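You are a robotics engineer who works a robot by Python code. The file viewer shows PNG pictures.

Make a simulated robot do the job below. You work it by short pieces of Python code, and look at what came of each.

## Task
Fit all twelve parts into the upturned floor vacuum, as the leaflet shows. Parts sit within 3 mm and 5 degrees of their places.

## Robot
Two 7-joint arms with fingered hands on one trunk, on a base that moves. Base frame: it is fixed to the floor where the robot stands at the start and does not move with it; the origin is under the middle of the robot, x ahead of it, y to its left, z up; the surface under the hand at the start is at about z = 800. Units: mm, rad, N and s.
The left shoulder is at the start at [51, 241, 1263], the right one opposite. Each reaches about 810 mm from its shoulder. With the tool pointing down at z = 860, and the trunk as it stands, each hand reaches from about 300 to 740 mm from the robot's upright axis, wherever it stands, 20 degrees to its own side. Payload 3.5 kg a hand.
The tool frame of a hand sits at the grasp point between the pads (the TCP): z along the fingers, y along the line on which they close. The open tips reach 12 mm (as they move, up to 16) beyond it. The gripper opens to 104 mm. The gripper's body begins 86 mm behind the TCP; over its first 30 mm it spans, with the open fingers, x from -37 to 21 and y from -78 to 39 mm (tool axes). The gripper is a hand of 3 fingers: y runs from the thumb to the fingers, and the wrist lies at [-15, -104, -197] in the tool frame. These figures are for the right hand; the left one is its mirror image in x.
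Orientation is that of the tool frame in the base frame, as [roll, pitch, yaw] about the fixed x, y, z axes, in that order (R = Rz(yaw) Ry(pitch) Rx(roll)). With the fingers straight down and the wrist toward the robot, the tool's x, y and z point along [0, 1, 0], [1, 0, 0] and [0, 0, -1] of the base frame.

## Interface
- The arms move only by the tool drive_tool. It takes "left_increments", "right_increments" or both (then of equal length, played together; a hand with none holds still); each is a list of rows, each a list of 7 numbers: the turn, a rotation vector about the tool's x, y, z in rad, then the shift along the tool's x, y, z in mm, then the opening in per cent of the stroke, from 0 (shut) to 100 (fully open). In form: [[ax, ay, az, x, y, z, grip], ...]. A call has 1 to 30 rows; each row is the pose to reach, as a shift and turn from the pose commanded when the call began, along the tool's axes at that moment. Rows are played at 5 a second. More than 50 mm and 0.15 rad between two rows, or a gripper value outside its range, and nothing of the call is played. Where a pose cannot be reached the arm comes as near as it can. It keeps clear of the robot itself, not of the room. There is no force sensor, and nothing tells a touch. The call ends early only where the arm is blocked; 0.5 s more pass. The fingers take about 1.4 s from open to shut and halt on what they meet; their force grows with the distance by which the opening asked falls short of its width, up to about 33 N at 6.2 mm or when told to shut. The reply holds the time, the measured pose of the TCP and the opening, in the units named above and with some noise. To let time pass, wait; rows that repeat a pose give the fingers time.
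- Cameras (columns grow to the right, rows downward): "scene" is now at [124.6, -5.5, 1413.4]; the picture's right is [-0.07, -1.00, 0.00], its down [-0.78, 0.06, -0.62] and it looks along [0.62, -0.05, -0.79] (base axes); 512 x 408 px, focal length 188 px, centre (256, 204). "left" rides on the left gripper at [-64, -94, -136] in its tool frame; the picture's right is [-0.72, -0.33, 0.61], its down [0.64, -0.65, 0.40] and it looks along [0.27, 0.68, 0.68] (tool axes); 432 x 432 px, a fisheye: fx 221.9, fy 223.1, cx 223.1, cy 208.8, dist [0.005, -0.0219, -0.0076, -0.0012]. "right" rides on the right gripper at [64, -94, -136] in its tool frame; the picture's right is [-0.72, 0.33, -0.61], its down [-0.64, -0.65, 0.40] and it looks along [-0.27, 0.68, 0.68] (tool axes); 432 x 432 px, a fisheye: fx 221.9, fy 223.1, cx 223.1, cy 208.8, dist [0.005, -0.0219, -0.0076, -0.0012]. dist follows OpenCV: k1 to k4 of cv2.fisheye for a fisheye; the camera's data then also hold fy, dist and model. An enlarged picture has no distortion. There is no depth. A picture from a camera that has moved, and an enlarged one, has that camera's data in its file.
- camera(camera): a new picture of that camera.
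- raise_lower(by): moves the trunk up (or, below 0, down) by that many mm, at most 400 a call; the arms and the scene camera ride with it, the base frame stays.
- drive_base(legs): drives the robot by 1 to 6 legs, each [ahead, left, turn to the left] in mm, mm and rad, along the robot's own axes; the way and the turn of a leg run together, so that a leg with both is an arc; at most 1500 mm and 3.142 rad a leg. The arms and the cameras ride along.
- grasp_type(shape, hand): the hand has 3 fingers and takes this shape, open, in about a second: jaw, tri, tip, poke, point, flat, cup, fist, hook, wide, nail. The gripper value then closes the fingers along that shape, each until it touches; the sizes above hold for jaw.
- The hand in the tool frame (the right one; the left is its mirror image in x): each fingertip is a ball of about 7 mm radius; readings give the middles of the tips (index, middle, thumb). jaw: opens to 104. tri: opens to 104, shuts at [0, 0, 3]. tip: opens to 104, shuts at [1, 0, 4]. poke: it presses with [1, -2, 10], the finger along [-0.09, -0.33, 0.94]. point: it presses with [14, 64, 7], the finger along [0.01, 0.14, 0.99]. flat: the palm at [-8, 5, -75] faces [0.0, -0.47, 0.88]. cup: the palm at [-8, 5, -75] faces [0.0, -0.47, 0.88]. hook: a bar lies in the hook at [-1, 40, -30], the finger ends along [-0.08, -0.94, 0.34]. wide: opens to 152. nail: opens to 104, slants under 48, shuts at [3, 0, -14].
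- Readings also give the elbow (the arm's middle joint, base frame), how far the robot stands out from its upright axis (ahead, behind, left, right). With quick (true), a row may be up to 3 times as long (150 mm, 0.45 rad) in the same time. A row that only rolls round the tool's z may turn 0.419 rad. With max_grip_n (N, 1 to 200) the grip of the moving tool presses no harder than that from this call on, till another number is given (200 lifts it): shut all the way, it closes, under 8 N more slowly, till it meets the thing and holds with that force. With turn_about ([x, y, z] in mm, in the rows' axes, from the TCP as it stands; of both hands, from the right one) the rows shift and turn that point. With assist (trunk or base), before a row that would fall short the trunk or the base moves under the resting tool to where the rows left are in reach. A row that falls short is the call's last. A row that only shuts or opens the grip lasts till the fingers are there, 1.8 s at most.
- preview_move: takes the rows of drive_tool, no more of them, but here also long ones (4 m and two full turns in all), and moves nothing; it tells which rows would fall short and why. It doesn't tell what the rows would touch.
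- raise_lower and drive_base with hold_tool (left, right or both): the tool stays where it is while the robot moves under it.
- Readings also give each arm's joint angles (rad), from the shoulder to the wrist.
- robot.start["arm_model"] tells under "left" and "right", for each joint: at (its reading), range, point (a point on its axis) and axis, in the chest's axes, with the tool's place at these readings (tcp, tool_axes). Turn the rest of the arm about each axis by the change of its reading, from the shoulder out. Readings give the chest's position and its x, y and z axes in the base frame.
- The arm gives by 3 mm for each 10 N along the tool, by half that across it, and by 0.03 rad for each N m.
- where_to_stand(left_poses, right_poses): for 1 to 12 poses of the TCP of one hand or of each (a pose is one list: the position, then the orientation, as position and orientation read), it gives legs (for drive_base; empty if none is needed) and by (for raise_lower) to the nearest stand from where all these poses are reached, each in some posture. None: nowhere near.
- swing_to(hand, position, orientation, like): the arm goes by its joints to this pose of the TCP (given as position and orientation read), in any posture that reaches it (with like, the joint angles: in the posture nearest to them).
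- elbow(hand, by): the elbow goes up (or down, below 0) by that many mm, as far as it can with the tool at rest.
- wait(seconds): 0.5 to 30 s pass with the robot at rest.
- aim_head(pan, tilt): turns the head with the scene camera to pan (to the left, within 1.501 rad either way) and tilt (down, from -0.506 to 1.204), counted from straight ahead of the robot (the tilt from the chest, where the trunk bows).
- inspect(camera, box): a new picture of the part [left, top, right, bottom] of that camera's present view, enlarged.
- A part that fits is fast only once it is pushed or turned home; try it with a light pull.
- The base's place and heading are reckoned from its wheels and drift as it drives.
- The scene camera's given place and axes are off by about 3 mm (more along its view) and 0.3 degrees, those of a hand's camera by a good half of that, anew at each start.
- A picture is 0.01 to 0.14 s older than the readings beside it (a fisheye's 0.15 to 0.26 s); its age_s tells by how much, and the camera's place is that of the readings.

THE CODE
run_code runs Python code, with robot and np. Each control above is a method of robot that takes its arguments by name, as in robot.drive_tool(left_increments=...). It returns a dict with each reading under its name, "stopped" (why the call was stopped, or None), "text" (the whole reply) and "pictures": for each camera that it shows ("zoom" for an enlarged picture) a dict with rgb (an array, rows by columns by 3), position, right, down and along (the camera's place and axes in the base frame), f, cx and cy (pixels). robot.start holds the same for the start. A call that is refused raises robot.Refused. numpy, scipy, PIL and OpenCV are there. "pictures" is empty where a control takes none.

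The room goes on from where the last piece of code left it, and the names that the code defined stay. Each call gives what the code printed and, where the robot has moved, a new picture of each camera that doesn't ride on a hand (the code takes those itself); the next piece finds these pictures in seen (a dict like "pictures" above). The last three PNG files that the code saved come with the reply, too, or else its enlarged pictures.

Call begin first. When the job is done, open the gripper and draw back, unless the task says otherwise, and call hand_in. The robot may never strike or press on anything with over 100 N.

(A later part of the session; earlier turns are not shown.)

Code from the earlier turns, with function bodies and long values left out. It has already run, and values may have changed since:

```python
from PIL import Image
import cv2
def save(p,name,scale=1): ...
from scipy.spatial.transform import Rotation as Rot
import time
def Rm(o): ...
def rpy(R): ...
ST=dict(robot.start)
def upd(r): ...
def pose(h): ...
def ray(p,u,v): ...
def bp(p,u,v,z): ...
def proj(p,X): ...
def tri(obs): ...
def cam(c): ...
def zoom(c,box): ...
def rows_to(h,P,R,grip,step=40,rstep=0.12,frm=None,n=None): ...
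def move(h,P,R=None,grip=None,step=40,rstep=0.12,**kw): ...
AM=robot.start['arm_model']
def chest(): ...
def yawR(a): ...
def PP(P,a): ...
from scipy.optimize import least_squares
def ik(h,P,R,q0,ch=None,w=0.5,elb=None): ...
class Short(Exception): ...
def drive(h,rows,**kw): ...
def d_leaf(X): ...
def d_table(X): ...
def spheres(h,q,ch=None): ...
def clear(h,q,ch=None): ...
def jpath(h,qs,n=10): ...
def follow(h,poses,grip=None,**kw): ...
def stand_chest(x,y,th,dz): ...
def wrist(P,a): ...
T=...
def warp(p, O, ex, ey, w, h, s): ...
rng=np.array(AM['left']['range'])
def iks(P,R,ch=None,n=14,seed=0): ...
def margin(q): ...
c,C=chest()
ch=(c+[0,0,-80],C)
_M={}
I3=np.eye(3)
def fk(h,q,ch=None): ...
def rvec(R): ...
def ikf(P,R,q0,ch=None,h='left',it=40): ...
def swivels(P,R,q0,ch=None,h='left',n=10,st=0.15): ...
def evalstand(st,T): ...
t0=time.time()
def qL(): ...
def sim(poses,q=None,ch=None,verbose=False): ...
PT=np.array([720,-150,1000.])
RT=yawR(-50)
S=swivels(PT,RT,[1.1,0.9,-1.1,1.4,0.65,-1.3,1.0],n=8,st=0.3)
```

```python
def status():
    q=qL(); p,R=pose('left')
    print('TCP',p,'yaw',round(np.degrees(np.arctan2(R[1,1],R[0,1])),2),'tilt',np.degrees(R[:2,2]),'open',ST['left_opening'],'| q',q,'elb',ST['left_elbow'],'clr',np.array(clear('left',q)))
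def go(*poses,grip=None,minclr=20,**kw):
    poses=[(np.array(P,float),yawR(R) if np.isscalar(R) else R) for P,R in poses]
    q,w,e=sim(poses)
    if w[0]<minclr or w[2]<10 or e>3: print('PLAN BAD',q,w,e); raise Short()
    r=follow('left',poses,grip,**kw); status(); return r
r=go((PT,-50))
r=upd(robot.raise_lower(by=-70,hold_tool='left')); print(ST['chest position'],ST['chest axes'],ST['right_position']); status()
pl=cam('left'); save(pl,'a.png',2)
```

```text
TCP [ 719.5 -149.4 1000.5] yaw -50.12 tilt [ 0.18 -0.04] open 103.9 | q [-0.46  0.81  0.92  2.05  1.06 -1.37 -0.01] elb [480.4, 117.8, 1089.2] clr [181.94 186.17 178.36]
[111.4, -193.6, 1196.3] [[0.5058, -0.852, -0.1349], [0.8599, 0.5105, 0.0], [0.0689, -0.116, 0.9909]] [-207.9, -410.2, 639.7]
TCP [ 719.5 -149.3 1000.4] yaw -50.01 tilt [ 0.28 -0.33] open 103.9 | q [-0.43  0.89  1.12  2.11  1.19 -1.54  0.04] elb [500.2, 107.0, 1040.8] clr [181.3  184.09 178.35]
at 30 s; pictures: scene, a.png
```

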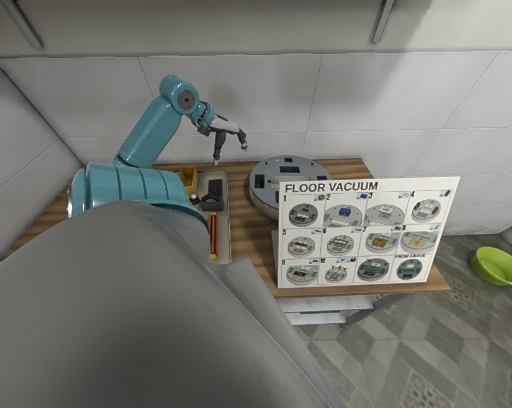

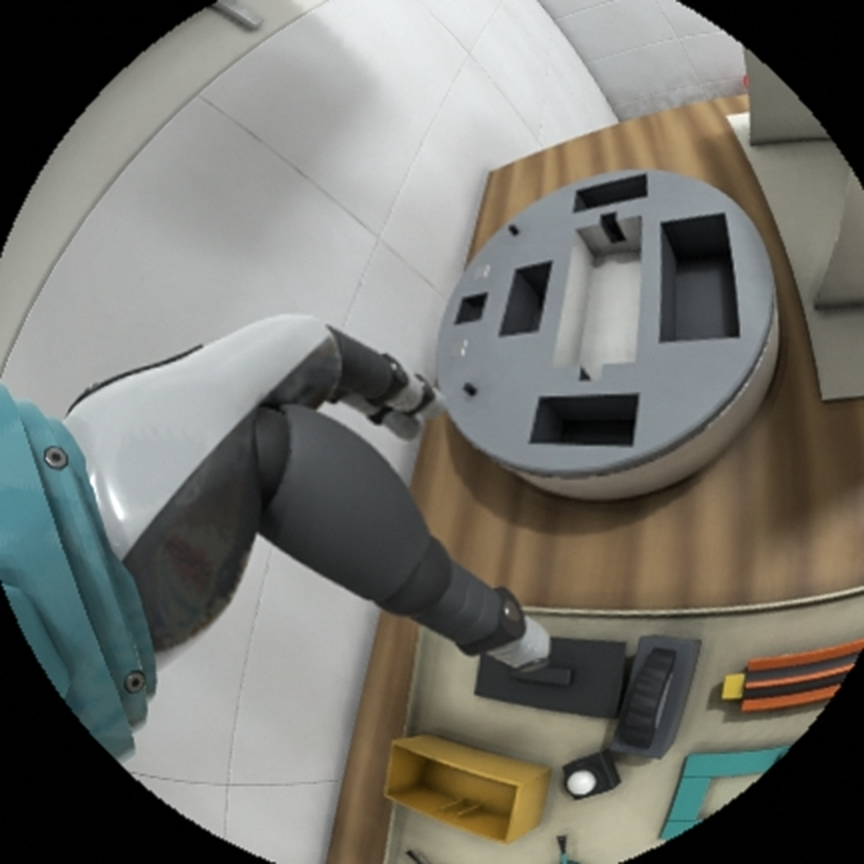

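```python
def box_for(p,pts,pad=4,minw=40):
    uv=proj(p,pts); lo=uv.min(0)-pad; hi=uv.max(0)+pad; c=(lo+hi)/2; w=min(max((hi-lo).max(),minw),430)
    c=np.clip(c,w/2,432-w/2)
    return [int(c[0]-w/2),int(c[1]-w/2),int(np.ceil(c[0]+w/2)),int(np.ceil(c[1]+w/2))]
FISH={k:pl[k] for k in('f','fy','cx','cy','dist')}
CAM_P=np.array([-64,-94,-136.])
def look(pts,pad=4,minw=40,pf=None):
    if pf is None: pf=cam('left')
    z=zoom('left',box_for(pf,pts,pad,minw)); z['tcp']=pose('left'); return z
def circ(c,r,z,n=16): return np.array([[c[0]+r*np.cos(t),c[1]+r*np.sin(t),z] for t in np.linspace(0,2*np.pi,n,endpoint=False)])
for i in range(4):
    p=cam('left'); print(p['position'],np.round(p['along'],4).tolist(),np.round(p['right'],4).tolist())
print(np.array(pl['dist']).tolist())
V=[]
V.append(look(circ((720,-376),150,873)))
save(V[-1],'a.png',2)
go(((740,-270,950),-50)); robot.wait(seconds=0.5)
pf=cam('left'); save(pf,'b.png',2)
V.append(look(circ((720,-376),150,873),pf=pf)); save(V[-1],'c.png',2)
```

```text
[ 610.  -118.5 1136. ] [0.6474, -0.3539, -0.675] [-0.7586, -0.2138, -0.6154]
[ 610.  -118.5 1136. ] [0.6474, -0.3539, -0.675] [-0.7586, -0.2138, -0.6154]
[ 610.  -118.5 1136. ] [0.6474, -0.3539, -0.675] [-0.7586, -0.2138, -0.6154]
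[ 610.  -118.5 1136. ] [0.6474, -0.3539, -0.675] [-0.7586, -0.2138, -0.6154]
[0.005, -0.0219, -0.0076, -0.0012]
TCP [ 740.1 -270.4  949.7] yaw -49.84 tilt [-0.08  0.27] open 103.9 | q [-0.19  1.17  0.47  1.96  1.04 -1.22  0.36] elb [567.2, 65.0, 1085.5] clr [102.49 134.16 157.41]
at 32 s; pictures: scene, a.png, b.png, c.png
```

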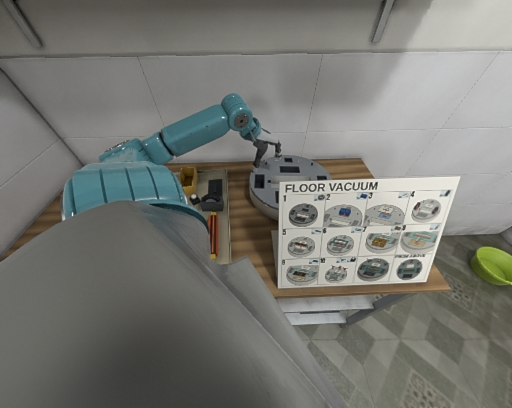

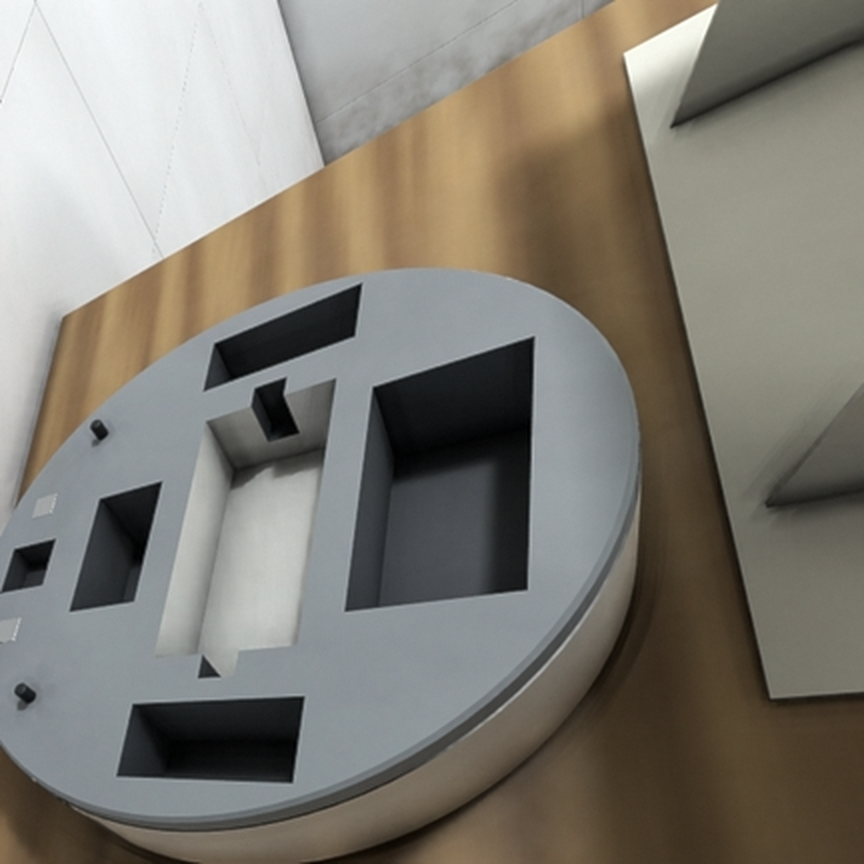

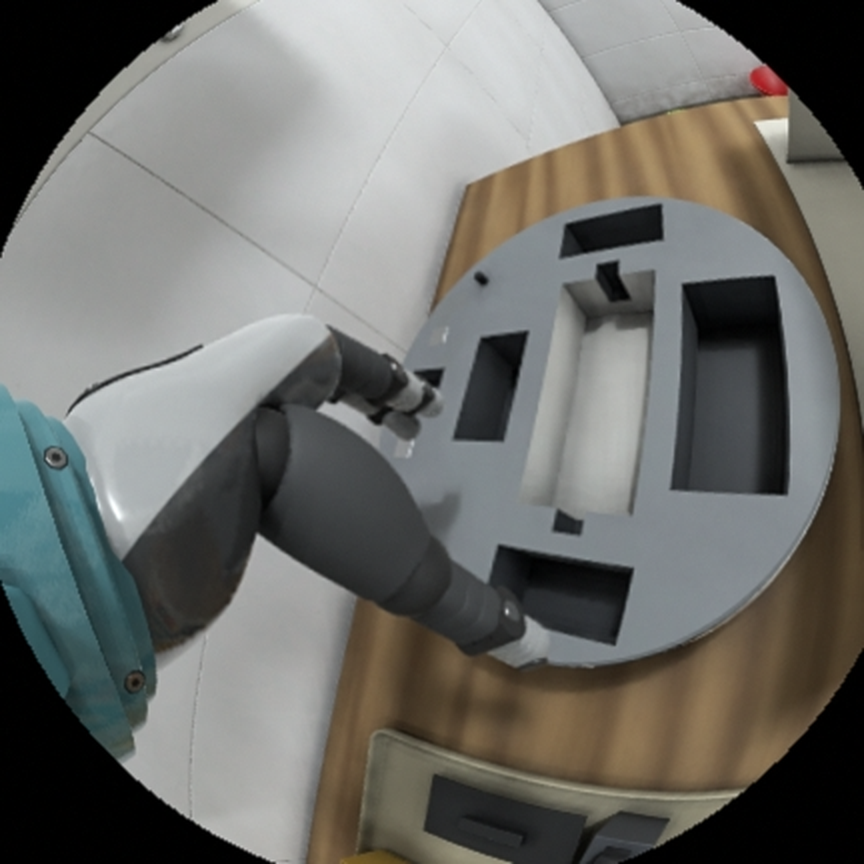

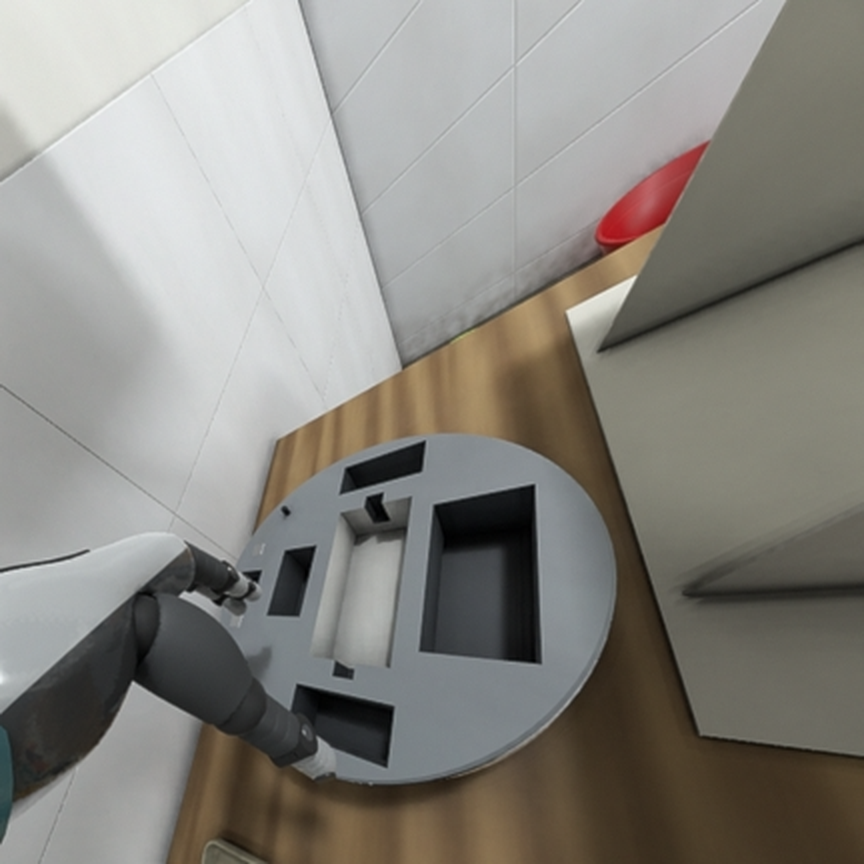

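```python
CAL=np.zeros(6)   # hand-camera correction in camera axes: shift (mm), rotation (rad)
class View:
    def __init__(s,pts=None,tile=84,camname='left'):
        s.name=camname; s.f=cam(camname); s.tiles=[]; s.tcp=pose('left')
        s.o0=np.array(s.f['position'],float); B=np.stack([s.f['right'],s.f['down'],s.f['along']],1).astype(float)
        U,_,Vt=np.linalg.svd(B); s.B0=U@Vt
        if pts is not None: s.add(pts,tile)
    def frame(s,cal=None):
        cal=(CAL if s.name=='left' else np.zeros(6)) if cal is None else cal
        return s.o0+s.B0@cal[:3], s.B0@cv2.Rodrigues(np.array(cal[3:],float))[0]
    def cam_xyz(s,X,cal=None):
        o,B=s.frame(cal); return (np.atleast_2d(X)-o)@B
    def fish_uv(s,c):
        p=s.f
        if p.get('dist') is None: return np.stack([p['cx']+p['f']*c[:,0]/c[:,2],p['cy']+p['f']*c[:,1]/c[:,2]],1)
        r=np.hypot(c[:,0],c[:,1]); th=np.arctan2(r,c[:,2]); k=p['dist']
        sc=th*(1+k[0]*th**2+k[1]*th**4+k[2]*th**6+k[3]*th**8)/np.maximum(r,1e-9)
        return np.stack([p['cx']+p['f']*c[:,0]*sc,p['cy']+p['fy']*c[:,1]*sc],1)
    def add(s,pts,tile=84):
        H,W=s.f['rgb'].shape[:2]
        uv=s.fish_uv(s.cam_xyz(pts)); 
        ok=(uv[:,0]>0)&(uv[:,0]<W)&(uv[:,1]>0)&(uv[:,1]<H)
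        if s.name=='left': ok&=np.hypot(uv[:,0]-223,uv[:,1]-209)<238
        uv=uv[ok]
        if not len(uv): return
        lo=uv.min(0)-5; hi=uv.max(0)+5; st=tile-8
        n=np.maximum(1,np.ceil((hi-lo-8)/st)).astype(int); c0=(lo+hi)/2-(n-1)*st/2
        hull=cv2.convexHull(uv.astype('float32'))
        for i in range(n[0]):
            for j in range(n[1]):
                c=c0+[i*st,j*st]
                if len(uv)>2 and cv2.pointPolygonTest(hull,(float(c[0]),float(c[1])),True)<-tile*0.65: continue
                c=np.clip(c,tile/2,[W-tile/2,H-tile/2]).astype(int)
                try: z=zoom(s.name,[c[0]-tile//2,c[1]-tile//2,c[0]+tile//2,c[1]+tile//2])
                except robot.Refused as e: continue
                s.tiles.append(z)
    def sample_c(s,c,shape):
        def rm(img,uv):
            uv=np.nan_to_num(uv-0.5).clip(-1e4,1e4).reshape(shape+(2,)).astype('float32')
            return cv2.remap(np.asarray(img).astype('uint8'),uv[...,0],uv[...,1],cv2.INTER_CUBIC).reshape(-1,3)
        out=rm(s.f['rgb'],s.fish_uv(c)).astype(float); best=np.zeros(len(c))
        for z in s.tiles:
            uv=np.stack([z['cx']+z['f']*c[:,0]/c[:,2],z['cy']+z['f']*c[:,1]/c[:,2]],1); H,W=z['rgb'].shape[:2]
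            m=np.minimum(np.minimum(uv[:,0],W-uv[:,0]),np.minimum(uv[:,1],H-uv[:,1]))
            sc=np.where((m>2)&(c[:,2]>0),z['f']*(1+m/4000),0); k=sc>best
            if k.any(): out[k]=rm(z['rgb'],uv)[k]; best[k]=sc[k]
        return out.reshape(shape+(3,))
    def sample(s,X):
        X=np.asarray(X,float); return s.sample_c(s.cam_xyz(X.reshape(-1,3)),X.shape[:2])
    def ortho(s,c,yaw,w,h,sc):
        # top-down map: up = local +u (yaw), left = local +v
        a=np.radians(yaw); eu=np.array([np.cos(a),np.sin(a),0]); ev=np.array([-np.sin(a),np.cos(a),0])
        V_,U_=np.meshgrid(w/2-(np.arange(int(w*sc))+.5)/sc,h/2-(np.arange(int(h*sc))+.5)/sc)
        return s.sample(np.array(c)+U_[...,None]*eu+V_[...,None]*ev).astype('uint8')
    def persp(s,X,width,size=900,up=(0,0,1.),lines=(),gamma=1.0):
        # upright virtual camera aimed at X, 'width' mm wide there
        o,B=s.frame(); d=np.array(X,float)-o; D=np.linalg.norm(d); d/=D
        r=np.cross(d,up); r/=np.linalg.norm(r); dn=np.cross(d,r); f=size*D/width
        a,b=np.meshgrid((np.arange(size)+.5-size/2)/f,(np.arange(size)+.5-size/2)/f)
        im=s.sample(o+d+a[...,None]*r+b[...,None]*dn)
        im=(255*(im/255)**gamma).astype('uint8')
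        p=dict(rgb=im,position=o,right=r,down=dn,along=d,f=f,cx=size/2,cy=size/2)
        for L,col in lines: draw(p,L,col)
        return p
def draw(p,L,col=(255,0,0)):
    for a,b in L:
        uv=(proj(p,[a,b])-0.5)*16
        cv2.line(p['rgb'],tuple(int(x) for x in uv[0]),tuple(int(x) for x in uv[1]),col,1,cv2.LINE_AA,4)
def grid(im,w,h,sc,step=10,gamma=1.0):
    im=(255*(im/255.)**gamma).astype('uint8'); H,W=im.shape[:2]
    for v in np.arange(-(w//2//step)*step,w/2+.1,step):
        x=int(round((w/2-v)*sc)); cv2.line(im,(x,0),(x,8),(255,0,0),1); cv2.line(im,(x,H-8),(x,H),(255,0,0),1)
        if v%(2*step)==0: cv2.putText(im,str(int(v)),(x-10,20),0,0.4,(255,0,0),1)
    for u in np.arange(-(h//2//step)*step,h/2+.1,step):
        y=int(round((h/2-u)*sc)); cv2.line(im,(0,y),(8,y),(255,0,0),1); cv2.line(im,(W-8,y),(W,y),(255,0,0),1)
        if u%(2*step)==0: cv2.putText(im,str(int(u)),(10,y+4),0,0.4,(255,0,0),1)
    return im
def png(im,name): Image.fromarray(im['rgb'] if isinstance(im,dict) else im).save(name)
t0=time.time()
VV=[View(circ((720,-376),160,873))]; print(len(VV[0].tiles),time.time()-t0)
png(grid(VV[0].ortho((720,-376,873),-4.7,360,360,2.5),360,360,2.5),'a.png')
png(VV[0].persp((720,-376,873),330),'b.png')
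png(VV[0].f,'c.png')
```

```text
12 10.402396202087402
at 32 s; pictures: a.png, b.png, c.png
```

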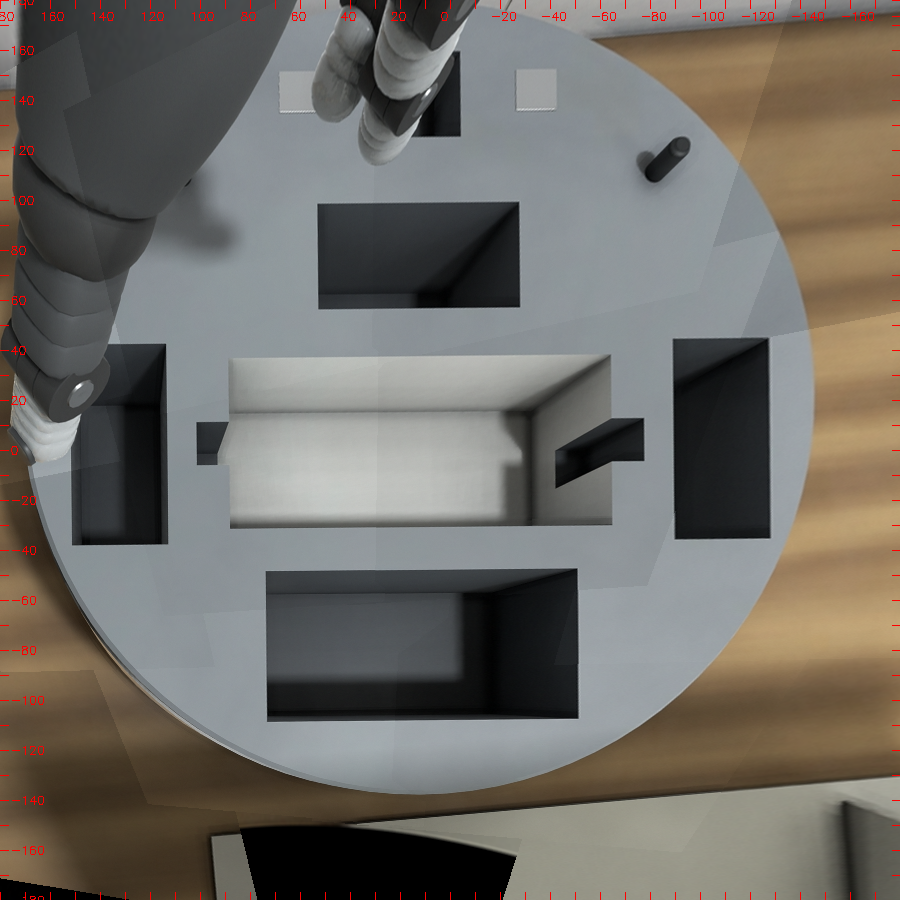

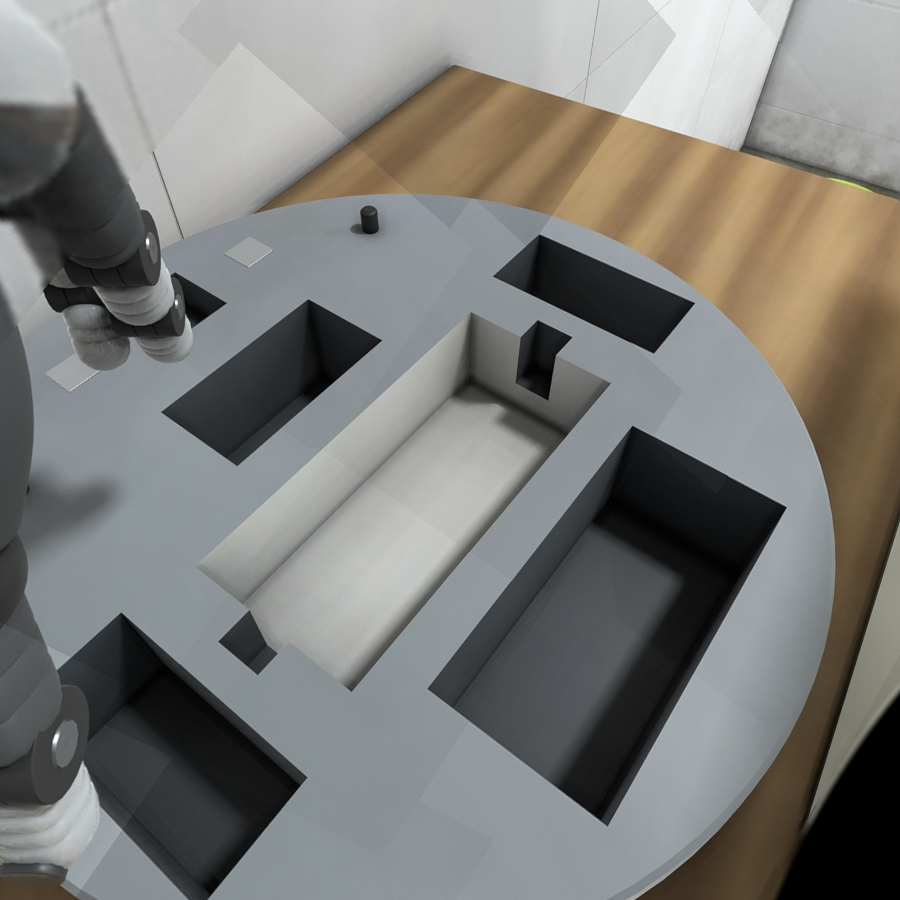

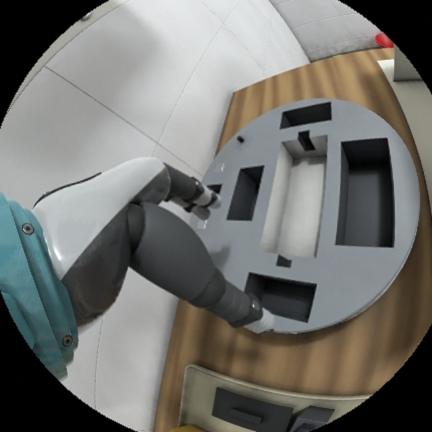

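```python
def settle(t=0.5): upd(robot.wait(seconds=t))
vp=circ((724,-364),150,873)
for P,a in [((790,-340,950),-5),((760,-330,990),-95),((690,-400,950),-130)]:
    go((P,a)); settle(); VV.append(View(vp,tile=100))
ims=[v.ortho((724.5,-364.5,873),-4.25,340,340,1.4) for v in VV]
png(np.vstack([np.hstack(ims[:2]),np.hstack(ims[2:])]),'a.png')
png(VV[1].persp((780,-364,873),300),'b.png')
png(VV[3].persp((700,-364,873),300),'c.png')
```

```text
TCP [ 789.  -339.8  949.3] yaw -5.03 tilt [-0.11 -0.22] open 103.9 | q [ 0.72  1.   -0.35  1.69  0.51 -1.66  1.12] elb [604.1, -60.0, 1066.2] clr [121.55 134.38  85.81]
TCP [ 759.9 -330.8  989. ] yaw -95.16 tilt [0.03 0.32] open 103.9 | q [ 0.72  1.17 -0.19  1.42  1.55 -1.41 -0.66] elb [612.3, -25.0, 1107.0] clr [183.62 174.98  99.92]
TCP [ 691.7 -400.   952.5] yaw -130.22 tilt [-0.17 -0.2 ] open 103.9 | q [ 0.97  0.89 -0.4   1.24  1.56 -1.65 -1.13] elb [608.7, -114.7, 1079.0] clr [127.15 136.35 114.62]
at 40 s; pictures: scene, a.png, b.png, c.png
```

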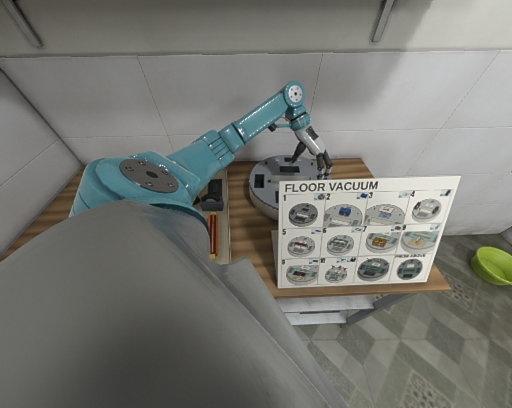

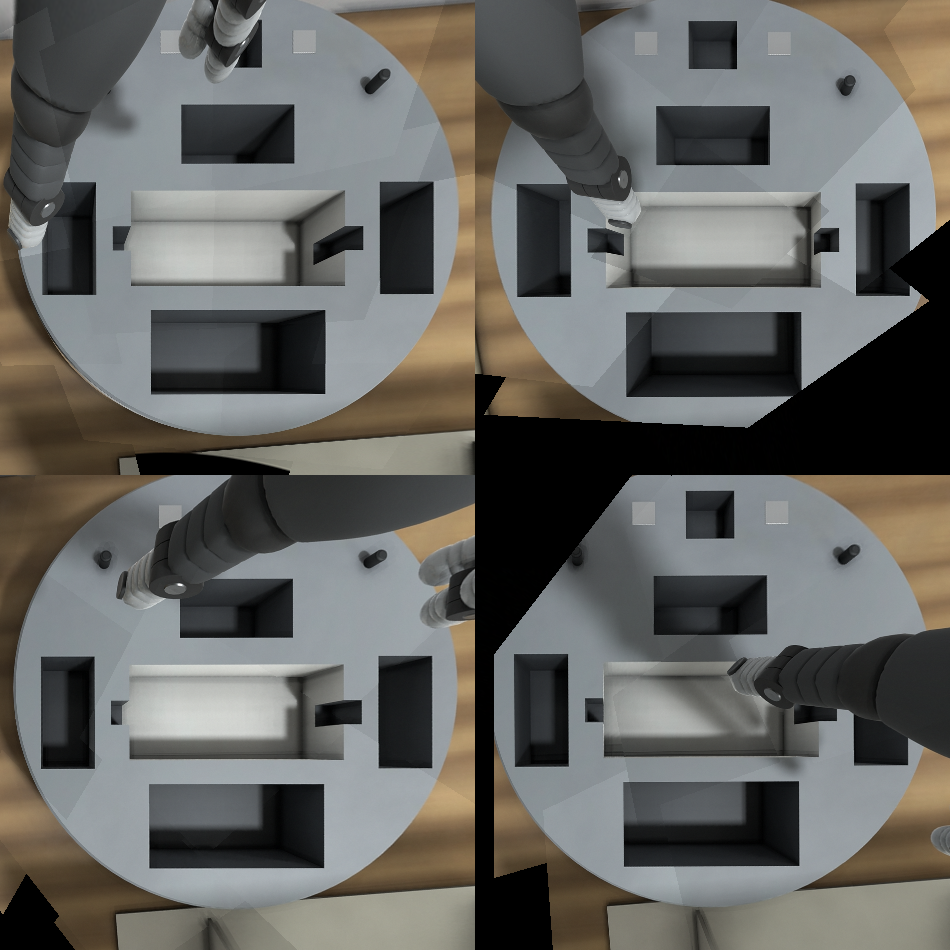

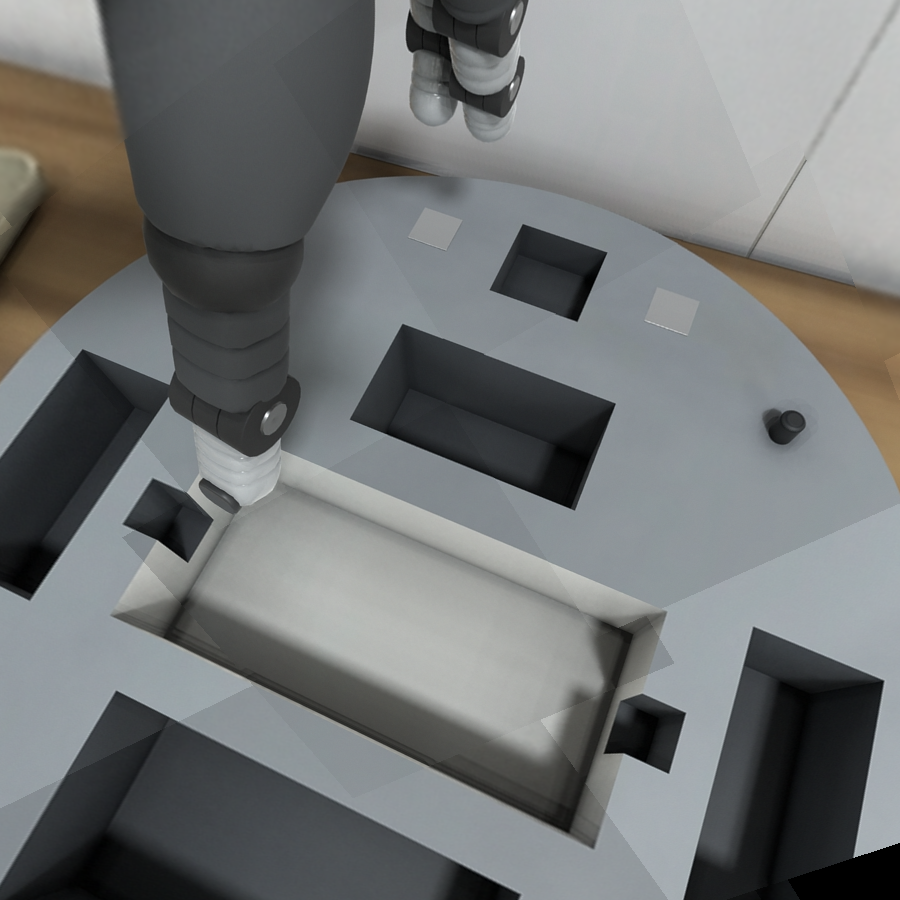

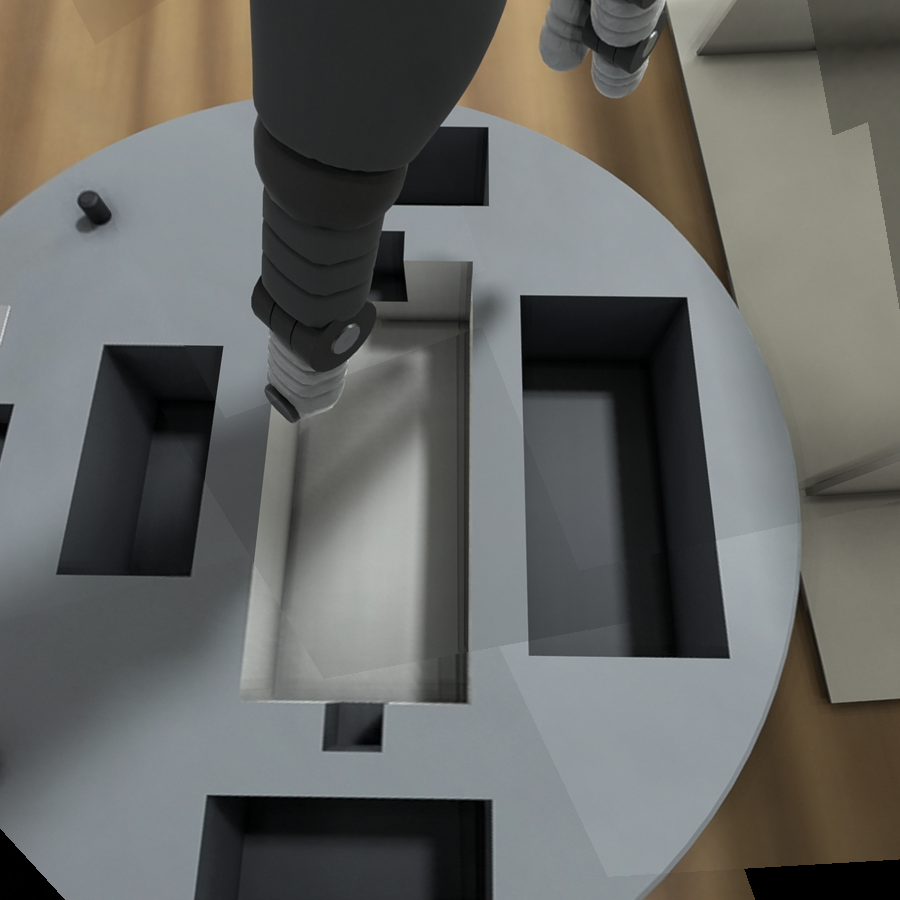

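```python
from scipy.ndimage import gaussian_filter1d
def Rz(a): 
    a=np.radians(a); return np.array([[np.cos(a),-np.sin(a),0],[np.sin(a),np.cos(a),0],[0,0,1.]])
def rect_edges(u0,u1,v0,v1,z=0,pol=1):
    # (a,b,outward normal,polarity: +1 = brighter outside)
    return [((u0,v0,z),(u0,v1,z),(-1,0,0),pol),((u1,v0,z),(u1,v1,z),(1,0,0),pol),((u0,v0,z),(u1,v0,z),(0,-1,0),pol),((u0,v1,z),(u1,v1,z),(0,1,0),pol)]
VD=dict(bu0=53.5,bu1=95.2,bv=40.3,nu0=-111.3,nu1=-51.5,nv=62.2,wu=40.,wv0=101.3,wv1=139.5,cu0=122.,cu1=156.,cv=17.,ru=34.,rv=76.3,ku=8.5,kv=89.3)
def vac_edges(d=None,which='bnwcrk'):
    d=d or VD; E=[]
    if 'b' in which: E+=rect_edges(d['bu0'],d['bu1'],-d['bv'],d['bv'])
    if 'n' in which: E+=rect_edges(d['nu0'],d['nu1'],-d['nv'],d['nv'])
    if 'w' in which: E+=rect_edges(-d['wu'],d['wu'],d['wv0'],d['wv1'])+rect_edges(-d['wu'],d['wu'],-d['wv1'],-d['wv0'])
    if 'c' in which: E+=rect_edges(d['cu0'],d['cu1'],-d['cv'],d['cv'])
    if 'r' in which: E+=rect_edges(-d['ru'],d['ru'],-d['rv'],d['rv'],pol=0)[:2]+[((s*10,t*d['rv'],0),(s*d['ru'],t*d['rv'],0),(0,t,0),0) for s in(1,-1) for t in(1,-1)]
    if 'k' in which:
        for t in(1,-1): E+=[((-d['ku'],t*d['kv'],0),(d['ku'],t*d['kv'],0),(0,t,0),1)]+[((s*d['ku'],t*d['rv'],0),(s*d['ku'],t*d['kv'],0),(s,0,0),1) for s in(1,-1)]
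    return E
def measure(v,E,O,R,rad=3.,step=4.,thr=12,end=2.5):
    # returns rows (edge index, camera ray xyz)
    ts=np.arange(-rad-1,rad+1.001,0.1); idx=[];C=[];N=[];Tn=[];pol=[]
    for i,(a,b,n,p) in enumerate(E):
        a=np.array(a,float);b=np.array(b,float);L=np.linalg.norm(b-a); t=(b-a)/L
        for s in np.linspace(end,L-end,max(2,int(L/step))) if L>2*end else [L/2]:
            idx.append(i);C.append(O+R@(a+t*s));N.append(R@np.array(n,float));Tn.append(R@t);pol.append(p)
    C=np.array(C);N=np.array(N);Tn=np.array(Tn);pol=np.array(pol);idx=np.array(idx)
    prof=0
    for w in(-0.8,-0.4,0,0.4,0.8): prof=prof+v.sample((C+w*Tn)[:,None]+ts[None,:,None]*N[:,None])/5
    g=gaussian_filter1d(prof,2.5,axis=1,order=1)*6.3
    mag=np.linalg.norm(g,axis=2)/np.sqrt(3); sg=np.sign(g.sum(2))
    mag=np.where((pol[:,None]==0)|(sg==pol[:,None]),mag,0); mag[:,:10]=0; mag[:,-10:]=0
    k=mag.argmax(1); out=[]
    for j in range(len(C)):
        m=mag[j]; kk=k[j]
        if m[kk]<thr or kk<=10 or kk>=len(ts)-11 or prof[j].sum(1).min()<1: continue
        den=m[kk-1]-2*m[kk]+m[kk+1]; off=0.5*(m[kk-1]-m[kk+1])/den if den<0 else 0
        c=v.cam_xyz(C[j]+N[j]*(ts[kk]+0.1*off))[0]; out.append([idx[j],*(c/np.linalg.norm(c))])
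    return np.array(out).reshape(-1,4)
def resid(v,M,E,O,R,cal=None,dpose=None):
    if not len(M): return np.zeros(0)
    o,B=v.frame(cal)
    if dpose is not None: o=o+dpose[:3]; B=cv2.Rodrigues(np.array(dpose[3:],float))[0]@B
    i=M[:,0].astype(int); A=np.array([e[0] for e in E],float)[i]@R.T+O; Bb=np.array([e[1] for e in E],float)[i]@R.T+O
    n=np.cross(A-o,Bb-o); n/=np.linalg.norm(n,axis=1)[:,None]
    d=M[:,1:]@B.T; sgn=np.sign(((np.array([e[2] for e in E],float)[i]@R.T)*n).sum(1))
    return (d*n).sum(1)*sgn*np.linalg.norm((A+Bb)/2-o,axis=1)
VO=np.array([724.5,-364.5,873.]); VY=-4.25
keys=list(VD)
def bundle(VV,rad,perview=False):
    global VO,VY,CAL
    Ms=[measure(v,vac_edges(),VO,Rz(VY),rad) for v in VV]
    def f(x,split=False):
        d=dict(zip(keys,x[10:10+len(keys)])); E=vac_edges(d); cal=x[4:10]*[1,1,1,.005,.005,.005]
        pv=x[10+len(keys):].reshape(-1,6)*[1,1,1,.005,.005,.005] if perview else [None]*len(VV)
        r=[resid(v,M,E,x[:3],Rz(x[3]),cal,dp) for v,M,dp in zip(VV,Ms,pv)]
        if split: return r
        return np.concatenate(r+[x[4:7]/2*0.5,x[7:10]/0.7*0.5]+([x[10+len(keys):]/np.tile([.2,.2,.2,.2,.2,.2],len(VV))*0.3] if perview else []))
    x0=np.concatenate([VO,[VY],CAL/[1,1,1,.005,.005,.005],[VD[k] for k in keys],np.zeros(6*len(VV) if perview else 0)])
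    s=least_squares(f,x0,loss='cauchy',f_scale=0.3); x=s.x
    VO=x[:3];VY=x[3];CAL=x[4:10]*[1,1,1,.005,.005,.005];VD.update(zip(keys,np.round(x[10:],2).tolist()))
    print('VO',VO,round(VY,2),'CAL',CAL[:3],np.degrees(CAL[3:]),'med res',[round(float(np.median(np.abs(r))),3) for r in f(x,True)],[len(M) for M in Ms])
    if perview: print(x[10+len(keys):].reshape(-1,6)*[1,1,1,.286,.286,.286])
bundle(VV,4); bundle(VV,2); bundle(VV,1.5,True); print(VD)
```

```text
VO [ 725.47 -364.7   872.8 ] -4.06 CAL [0.25 0.41 4.23] [ 0.08  0.05 -0.1 ] med res [0.124, 0.072, 0.136, 0.147] [394, 396, 375, 365]
VO [ 725.47 -364.69  872.78] -4.06 CAL [0.25 0.42 4.28] [ 0.08  0.06 -0.1 ] med res [0.119, 0.07, 0.131, 0.14] [372, 383, 358, 347]
VO [ 725.51 -364.59  874.16] -4.14 CAL [-0.2  -0.26  4.34] [-0.01  0.09 -0.01] med res [0.037, 0.04, 0.039, 0.033] [370, 381, 357, 346]
[[ 0.06 -0.16  0.79 -0.03  0.03  0.01]
 [-0.04  0.05 -0.05  0.01  0.   -0.02]
 [-0.03  0.07  0.16 -0.03 -0.01  0.04]
 [ 0.01 -0.01 -0.19  0.02 -0.05 -0.11]]
{'bu0': 52.36, 'bu1': 93.79, 'bv': 39.71, 'nu0': -109.87, 'nu1': -50.63, 'nv': 61.47, 'wu': 39.53, 'wv0': 99.79, 'wv1': 137.64, 'cu0': 119.69, 'cu1': 153.21, 'cv': 16.94, 'ru': 33.44, 'rv': 75.33, 'ku': 8.45, 'kv': 88.16}
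at 40 s; pictures: none, as the robot has not moved
```

```python
def tiltR(a,ax,ay): return yawR(a)@Rot.from_euler('xy',[ax,ay],degrees=True).as_matrix()
cands=[((740,-330,1000),tiltR(-70,-25,0)),((700,-330,990),tiltR(-70,20,0)),((700,-300,980),tiltR(-60,0,-25)),((760,-300,980),tiltR(-60,0,22)),((720,-190,1030),tiltR(-50,10,0))]
q=qL()
for P,R in cands:
    q,w,e=sim([(P,R)],q); print(q,w,round(e,1),R@CAM_P+P)
```

```text
[-0.15  1.01  0.57  1.94  1.28 -0.88 -0.17] [111.65 138.85 115.81   0.42] 0.0 [ 631.06 -217.82 1083.53]
[ 0.88  1.12 -0.39  1.69  1.23 -1.7   0.11] [106.64 155.82 178.92   0.31] 0.1 [ 625.56 -312.59 1149.95]
[-0.1   1.16  0.5   1.78  1.59 -1.21  0.12] [120.8  157.22 153.09   0.38] 0.2 [ 652.54 -218.86 1130.31]
[-0.18  1.68  0.16  2.01  0.92 -1.    0.58] [ 80.56 165.99 146.5    0.51] 0.0 [ 617.49 -273.74 1082.12]
[-0.14  1.13  0.85  1.99  1.22 -1.76  0.21] [ 86.73 171.93 150.77   0.25] 0.1 [ 626.65 -178.32 1180.26]
at 40 s; pictures: none, as the robot has not moved
```

```python
for P,R in cands:
    go((P,R)); settle(); VV.append(View(vp,tile=100))
bundle(VV,3); bundle(VV,1.5); print(VD); bundle(VV,1.5,True); print(VD)
```

```text
TCP [ 739.9 -330.3  999.8] yaw -69.95 tilt [  8.33 -22.81] open 103.9 | q [-0.16  1.02  0.56  1.94  1.28 -0.86 -0.17] elb [545.3, 62.8, 1046.9] clr [111.23 158.84 176.99]
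TCP [ 698.2 -330.4  988.7] yaw -70.13 tilt [-7.05 18.43] open 103.9 | q [-0.47  2.07  0.32  1.68  1.93 -0.91  0.1 ] elb [606.3, -47.4, 1298.8] clr [118.7  155.8  177.93]
TCP [ 699.5 -298.4  979.8] yaw -60.34 tilt [-20.95 -11.9 ] open 103.9 | q [-0.15  1.2   0.5   1.77  1.63 -1.15  0.11] elb [572.3, 59.2, 1094.7] clr [144.27 166.28 152.77]
TCP [ 760.6 -301.   980.9] yaw -59.79 tilt [18.71 10.63] open 103.9 | q [-0.25  1.66  0.24  2.    0.91 -1.01  0.57] elb [604.2, 31.6, 1212.7] clr [ 81.66 166.67 144.72]
TCP [ 719.5 -189.9 1030. ] yaw -50.16 tilt [-6.48  7.41] open 104.0 | q [-0.16  1.14  0.87  1.99  1.24 -1.74  0.21] elb [565.6, 67.2, 1080.3] clr [170.12 205.21 173.21]
VO [ 725.23 -364.74  873.7 ] -4.32 CAL [ 0.12 -0.87  3.62] [0.   0.04 0.27] med res [0.303, 0.173, 0.119, 0.279, 0.361, 0.395, 0.242, 0.105, 0.279] [376, 382, 359, 353, 354, 308, 295, 386, 394]
VO [ 725.23 -364.75  873.69] -4.32 CAL [ 0.1  -0.87  3.62] [-0.    0.04  0.27] med res [0.303, 0.172, 0.117, 0.27, 0.35, 0.387, 0.243, 0.103, 0.267] [370, 383, 357, 345, 352, 305, 293, 386, 393]
{'bu0': 52.75, 'bu1': 94.53, 'bv': 39.9, 'nu0': -110.24, 'nu1': -50.77, 'nv': 61.66, 'wu': 39.69, 'wv0': 100.13, 'wv1': 138.14, 'cu0': 120.78, 'cu1': 154.52, 'cv': 17.04, 'ru': 33.72, 'rv': 75.56, 'ku': 8.48, 'kv': 88.47}
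VO [ 725.36 -364.6   873.98] -4.16 CAL [-0.16 -0.24  4.16] [0.02 0.1  0.02] med res [0.024, 0.034, 0.03, 0.03, 0.028, 0.029, 0.027, 0.028, 0.033] [370, 383, 357, 345, 352, 306, 293, 386, 393]
[[-0.08 -0.05  0.86 -0.02  0.02  0.04]
 [-0.03  0.06  0.02  0.    0.   -0.  ]
 [-0.03  0.07  0.34 -0.02 -0.01  0.06]
 [-0.06 -0.03 -0.12  0.02 -0.04 -0.09]
 [ 0.75 -0.06 -1.13 -0.01  0.07  0.01]
 [ 0.63 -0.18  0.12  0.   -0.02  0.03]
 [ 0.68  0.1   0.85 -0.01 -0.01 -0.06]
 [ 0.13  0.16 -0.22  0.07 -0.05 -0.09]
 [-0.09 -0.07 -0.64 -0.02  0.04 -0.03]]
{'bu0': 52.57, 'bu1': 94.04, 'bv': 39.79, 'nu0': -109.96, 'nu1': -50.62, 'nv': 61.56, 'wu': 39.58, 'wv0': 99.95, 'wv1': 137.85, 'cu0': 119.96, 'cu1': 153.49, 'cv': 16.98, 'ru': 33.65, 'rv': 75.48, 'ku': 8.46, 'kv': 88.31}
at 51 s; pictures: scene, 169_zoom.png, 170_zoom.png, 171_zoom.png
```

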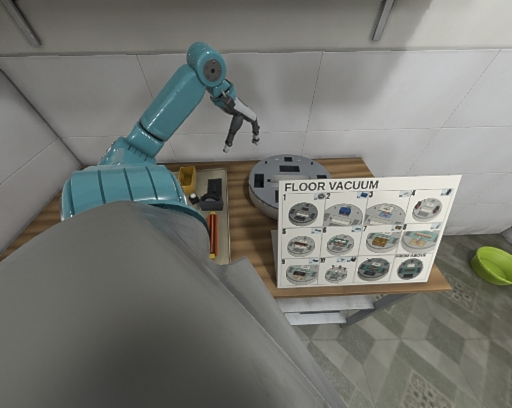

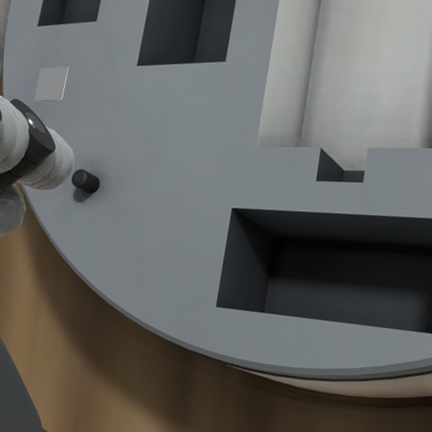

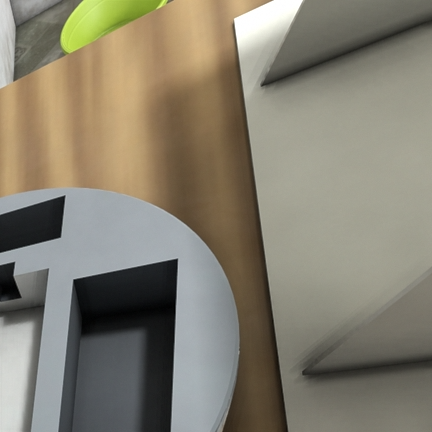

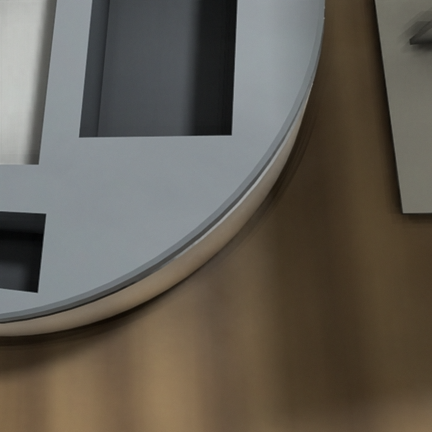

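```python
def W(u,v,z=0): return VO+Rz(VY)@np.array([u,v,z],float)
def Lc(X): return Rz(VY).T@(np.array(X)-VO)
def wall(v,O,ex,w,z0,z1,sc,gamma=0.5):
    a,b=np.meshgrid((np.arange(int(w*sc))+.5)/sc-w/2,z1-(np.arange(int((z1-z0)*sc))+.5)/sc)
    im=v.sample(np.array(O)+a[...,None]*np.array(ex)+b[...,None]*np.array([0,0,1.])); im=(255*(im/255)**gamma).astype('uint8')
    for z in range(int(np.ceil(z0/5)*5),int(z1)+1,5):
        y=int(round((z1-z)*sc)); cv2.line(im,(0,y),(10 if z%10==0 else 5,y),(255,0,0),1); cv2.line(im,(im.shape[1]-6,y),(im.shape[1],y),(255,0,0),1)
        if z%10==0: cv2.putText(im,str(z),(12,y+4),0,0.4,(255,0,0),1)
    return im
eu_,ev_=Rz(VY)[:,0],Rz(VY)[:,1]
ims=[wall(VV[3],W(73,-VD['bv']),-eu_,60,-70,5,4),wall(VV[3],W(-80,-VD['nv']),-eu_,60,-70,5,4),wall(VV[2],W(0,-VD['rv']),-eu_,60,-70,5,4),wall(VV[1],W(VD['cu1'],0),-ev_,60,-70,5,4)]
ims2=[wall(VV[1],W(VD['bu1'],0),-ev_,60,-70,5,4),wall(VV[1],W(VD['wu'],119),-ev_,60,-70,5,4),wall(VV[1],W(VD['wu'],-119),-ev_,60,-70,5,4),wall(VV[1],W(0,VD['rv']),eu_,60,-70,5,4)]
png(np.vstack([np.hstack(ims),np.hstack(ims2)]),'a.png')
ps=[VV[i].persp(W(106,s*91,6),40,300,gamma=0.6) for s,ii in((1,(2,4,8)),(-1,(1,2,3))) for i in ii]
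png(np.vstack([np.hstack([p['rgb'] for p in ps[:3]]),np.hstack([p['rgb'] for p in ps[3:]])]),'b.png')
png(VV[8].persp(W(0,0),380),'c.png')
```

```text
at 51 s; pictures: a.png, b.png, c.png
```

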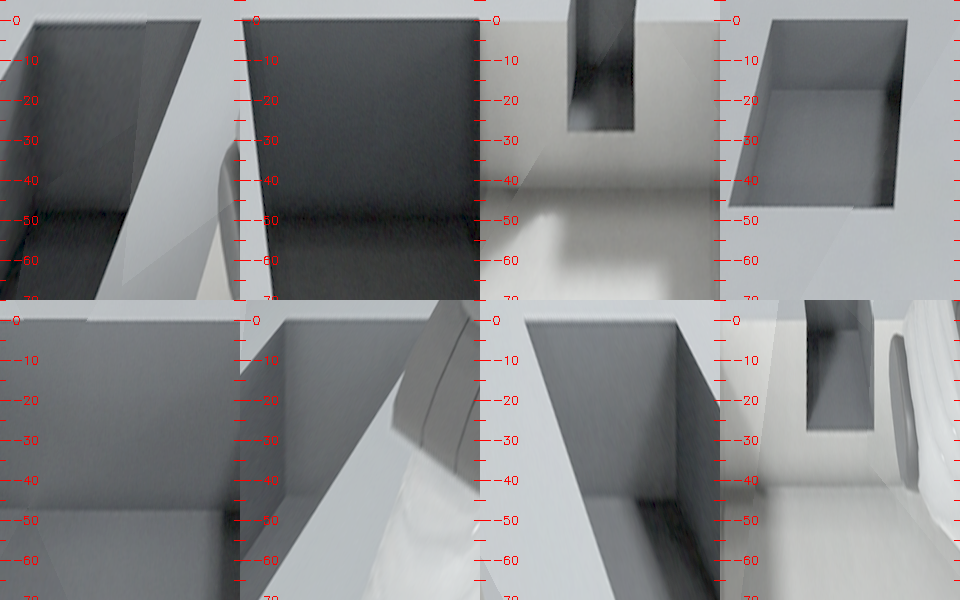

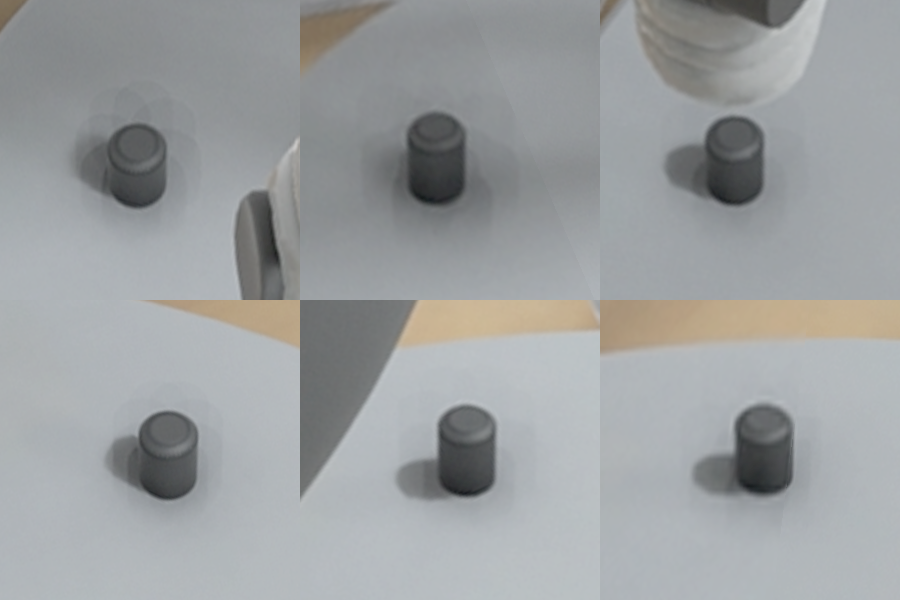

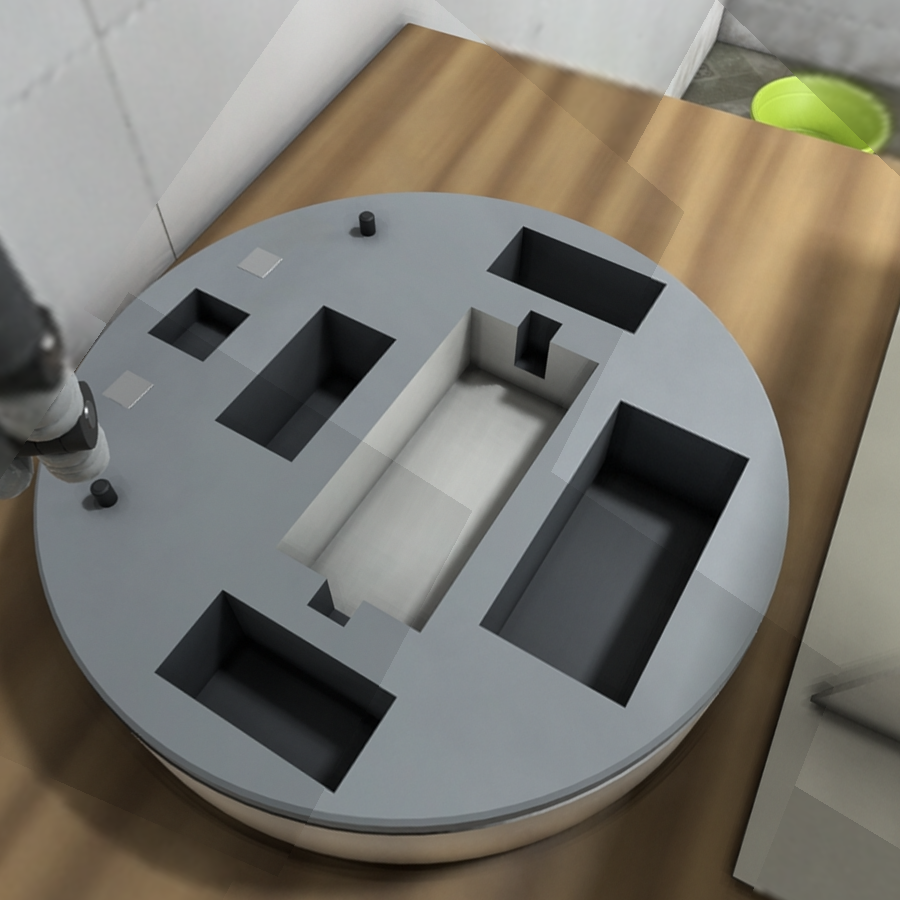

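```python
DEPTH=dict(bat=47.5,bin=49.5,rol=42,notch=27.6,cas=17.3,wheel=44.5)
def fitpose(v,E,O,R,rads=(3,1.5,1.0),sig=(20,20,2,0.15,0.15,5),thr=12,verbose=True,step=4.,Efun=None,end=2.5):
    O0=np.array(O,float);R0_=R.copy(); x=np.zeros(6); sig=np.array(sig,float)
    def OR(x): return O0+x[:3],cv2.Rodrigues(np.radians(x[3:]))[0]@R0_
    for rad in rads:
        M=measure(v,E,*OR(x),rad,thr=thr,step=step,end=end)
        fs=max(0.15,rad/6)
        s=least_squares(lambda x:np.concatenate([resid(v,M,E,*OR(x)),0.3*x/sig]),x,loss='cauchy',f_scale=fs); x=s.x
    r=resid(v,M,E,*OR(x)); 
    if verbose: print('fit d',x[:3],'rot',x[3:],'n',len(M),'inl',int((np.abs(r)<0.3).sum()),'med',round(float(np.median(np.abs(r))),3))
    v.lastM=(M,r)
    return OR(x)
def yaw_of(R): return np.degrees(np.arctan2(R[1,0],R[0,0]))
for v in VV: v.vac=fitpose(v,vac_edges(),VO,Rz(VY))
tops=[(137,145),(436,127),(734,131),(169,430),(467,420),(763,419)]
for grp,ii in ((range(3),(2,4,8)),(range(3,6),(1,2,3))):
    A=np.zeros((3,3));b=np.zeros(3);rs=[]
    for k,i in zip(grp,ii):
        o,d=ray(ps[k],tops[k][0]%300,tops[k][1]%300); O,R=VV[i].vac; o=R.T@(o-O); d=R.T@d; rs.append((o,d))
        M=np.eye(3)-np.outer(d,d);A+=M;b+=M@o
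    X=np.linalg.solve(A,b); print(X,[ (o+d*(12-o[2])/d[2]) for o,d in rs])
```

```text
fit d [ 0.07  0.06 -0.89] rot [ 0.01 -0.01 -0.04] n 367 inl 366 med 0.024
fit d [ 0.01 -0.07 -0.02] rot [ 0.   -0.02  0.  ] n 382 inl 349 med 0.031
fit d [-0.15 -0.01 -0.38] rot [ 0.03  0.01 -0.06] n 357 inl 323 med 0.031
fit d [0.03 0.02 0.14] rot [-0.03  0.04  0.09] n 342 inl 301 med 0.022
fit d [-0.53  0.09  1.21] rot [ 0.01 -0.08 -0.01] n 348 inl 348 med 0.027
fit d [-0.73  0.14 -0.18] rot [-0.06 -0.01 -0.04] n 305 inl 300 med 0.032
fit d [-0.58  0.02 -0.88] rot [ 0.03 -0.02  0.07] n 288 inl 288 med 0.023
fit d [-0.17 -0.26  0.27] rot [-0.05  0.05  0.1 ] n 388 inl 388 med 0.027
fit d [0.4  0.25 0.65] rot [ 0.03 -0.02  0.03] n 393 inl 393 med 0.034
[104.91  93.2   10.91] [array([104.1 ,  93.41,  12.  ]), array([103.54,  93.47,  12.  ]), array([104.52,  93.4 ,  12.  ])]
[105.09 -93.22  10.5 ] [array([103.94, -92.75,  12.  ]), array([104.27, -91.94,  12.  ]), array([104.2, -91.9,  12. ])]
at 51 s; pictures: none, as the robot has not moved
```

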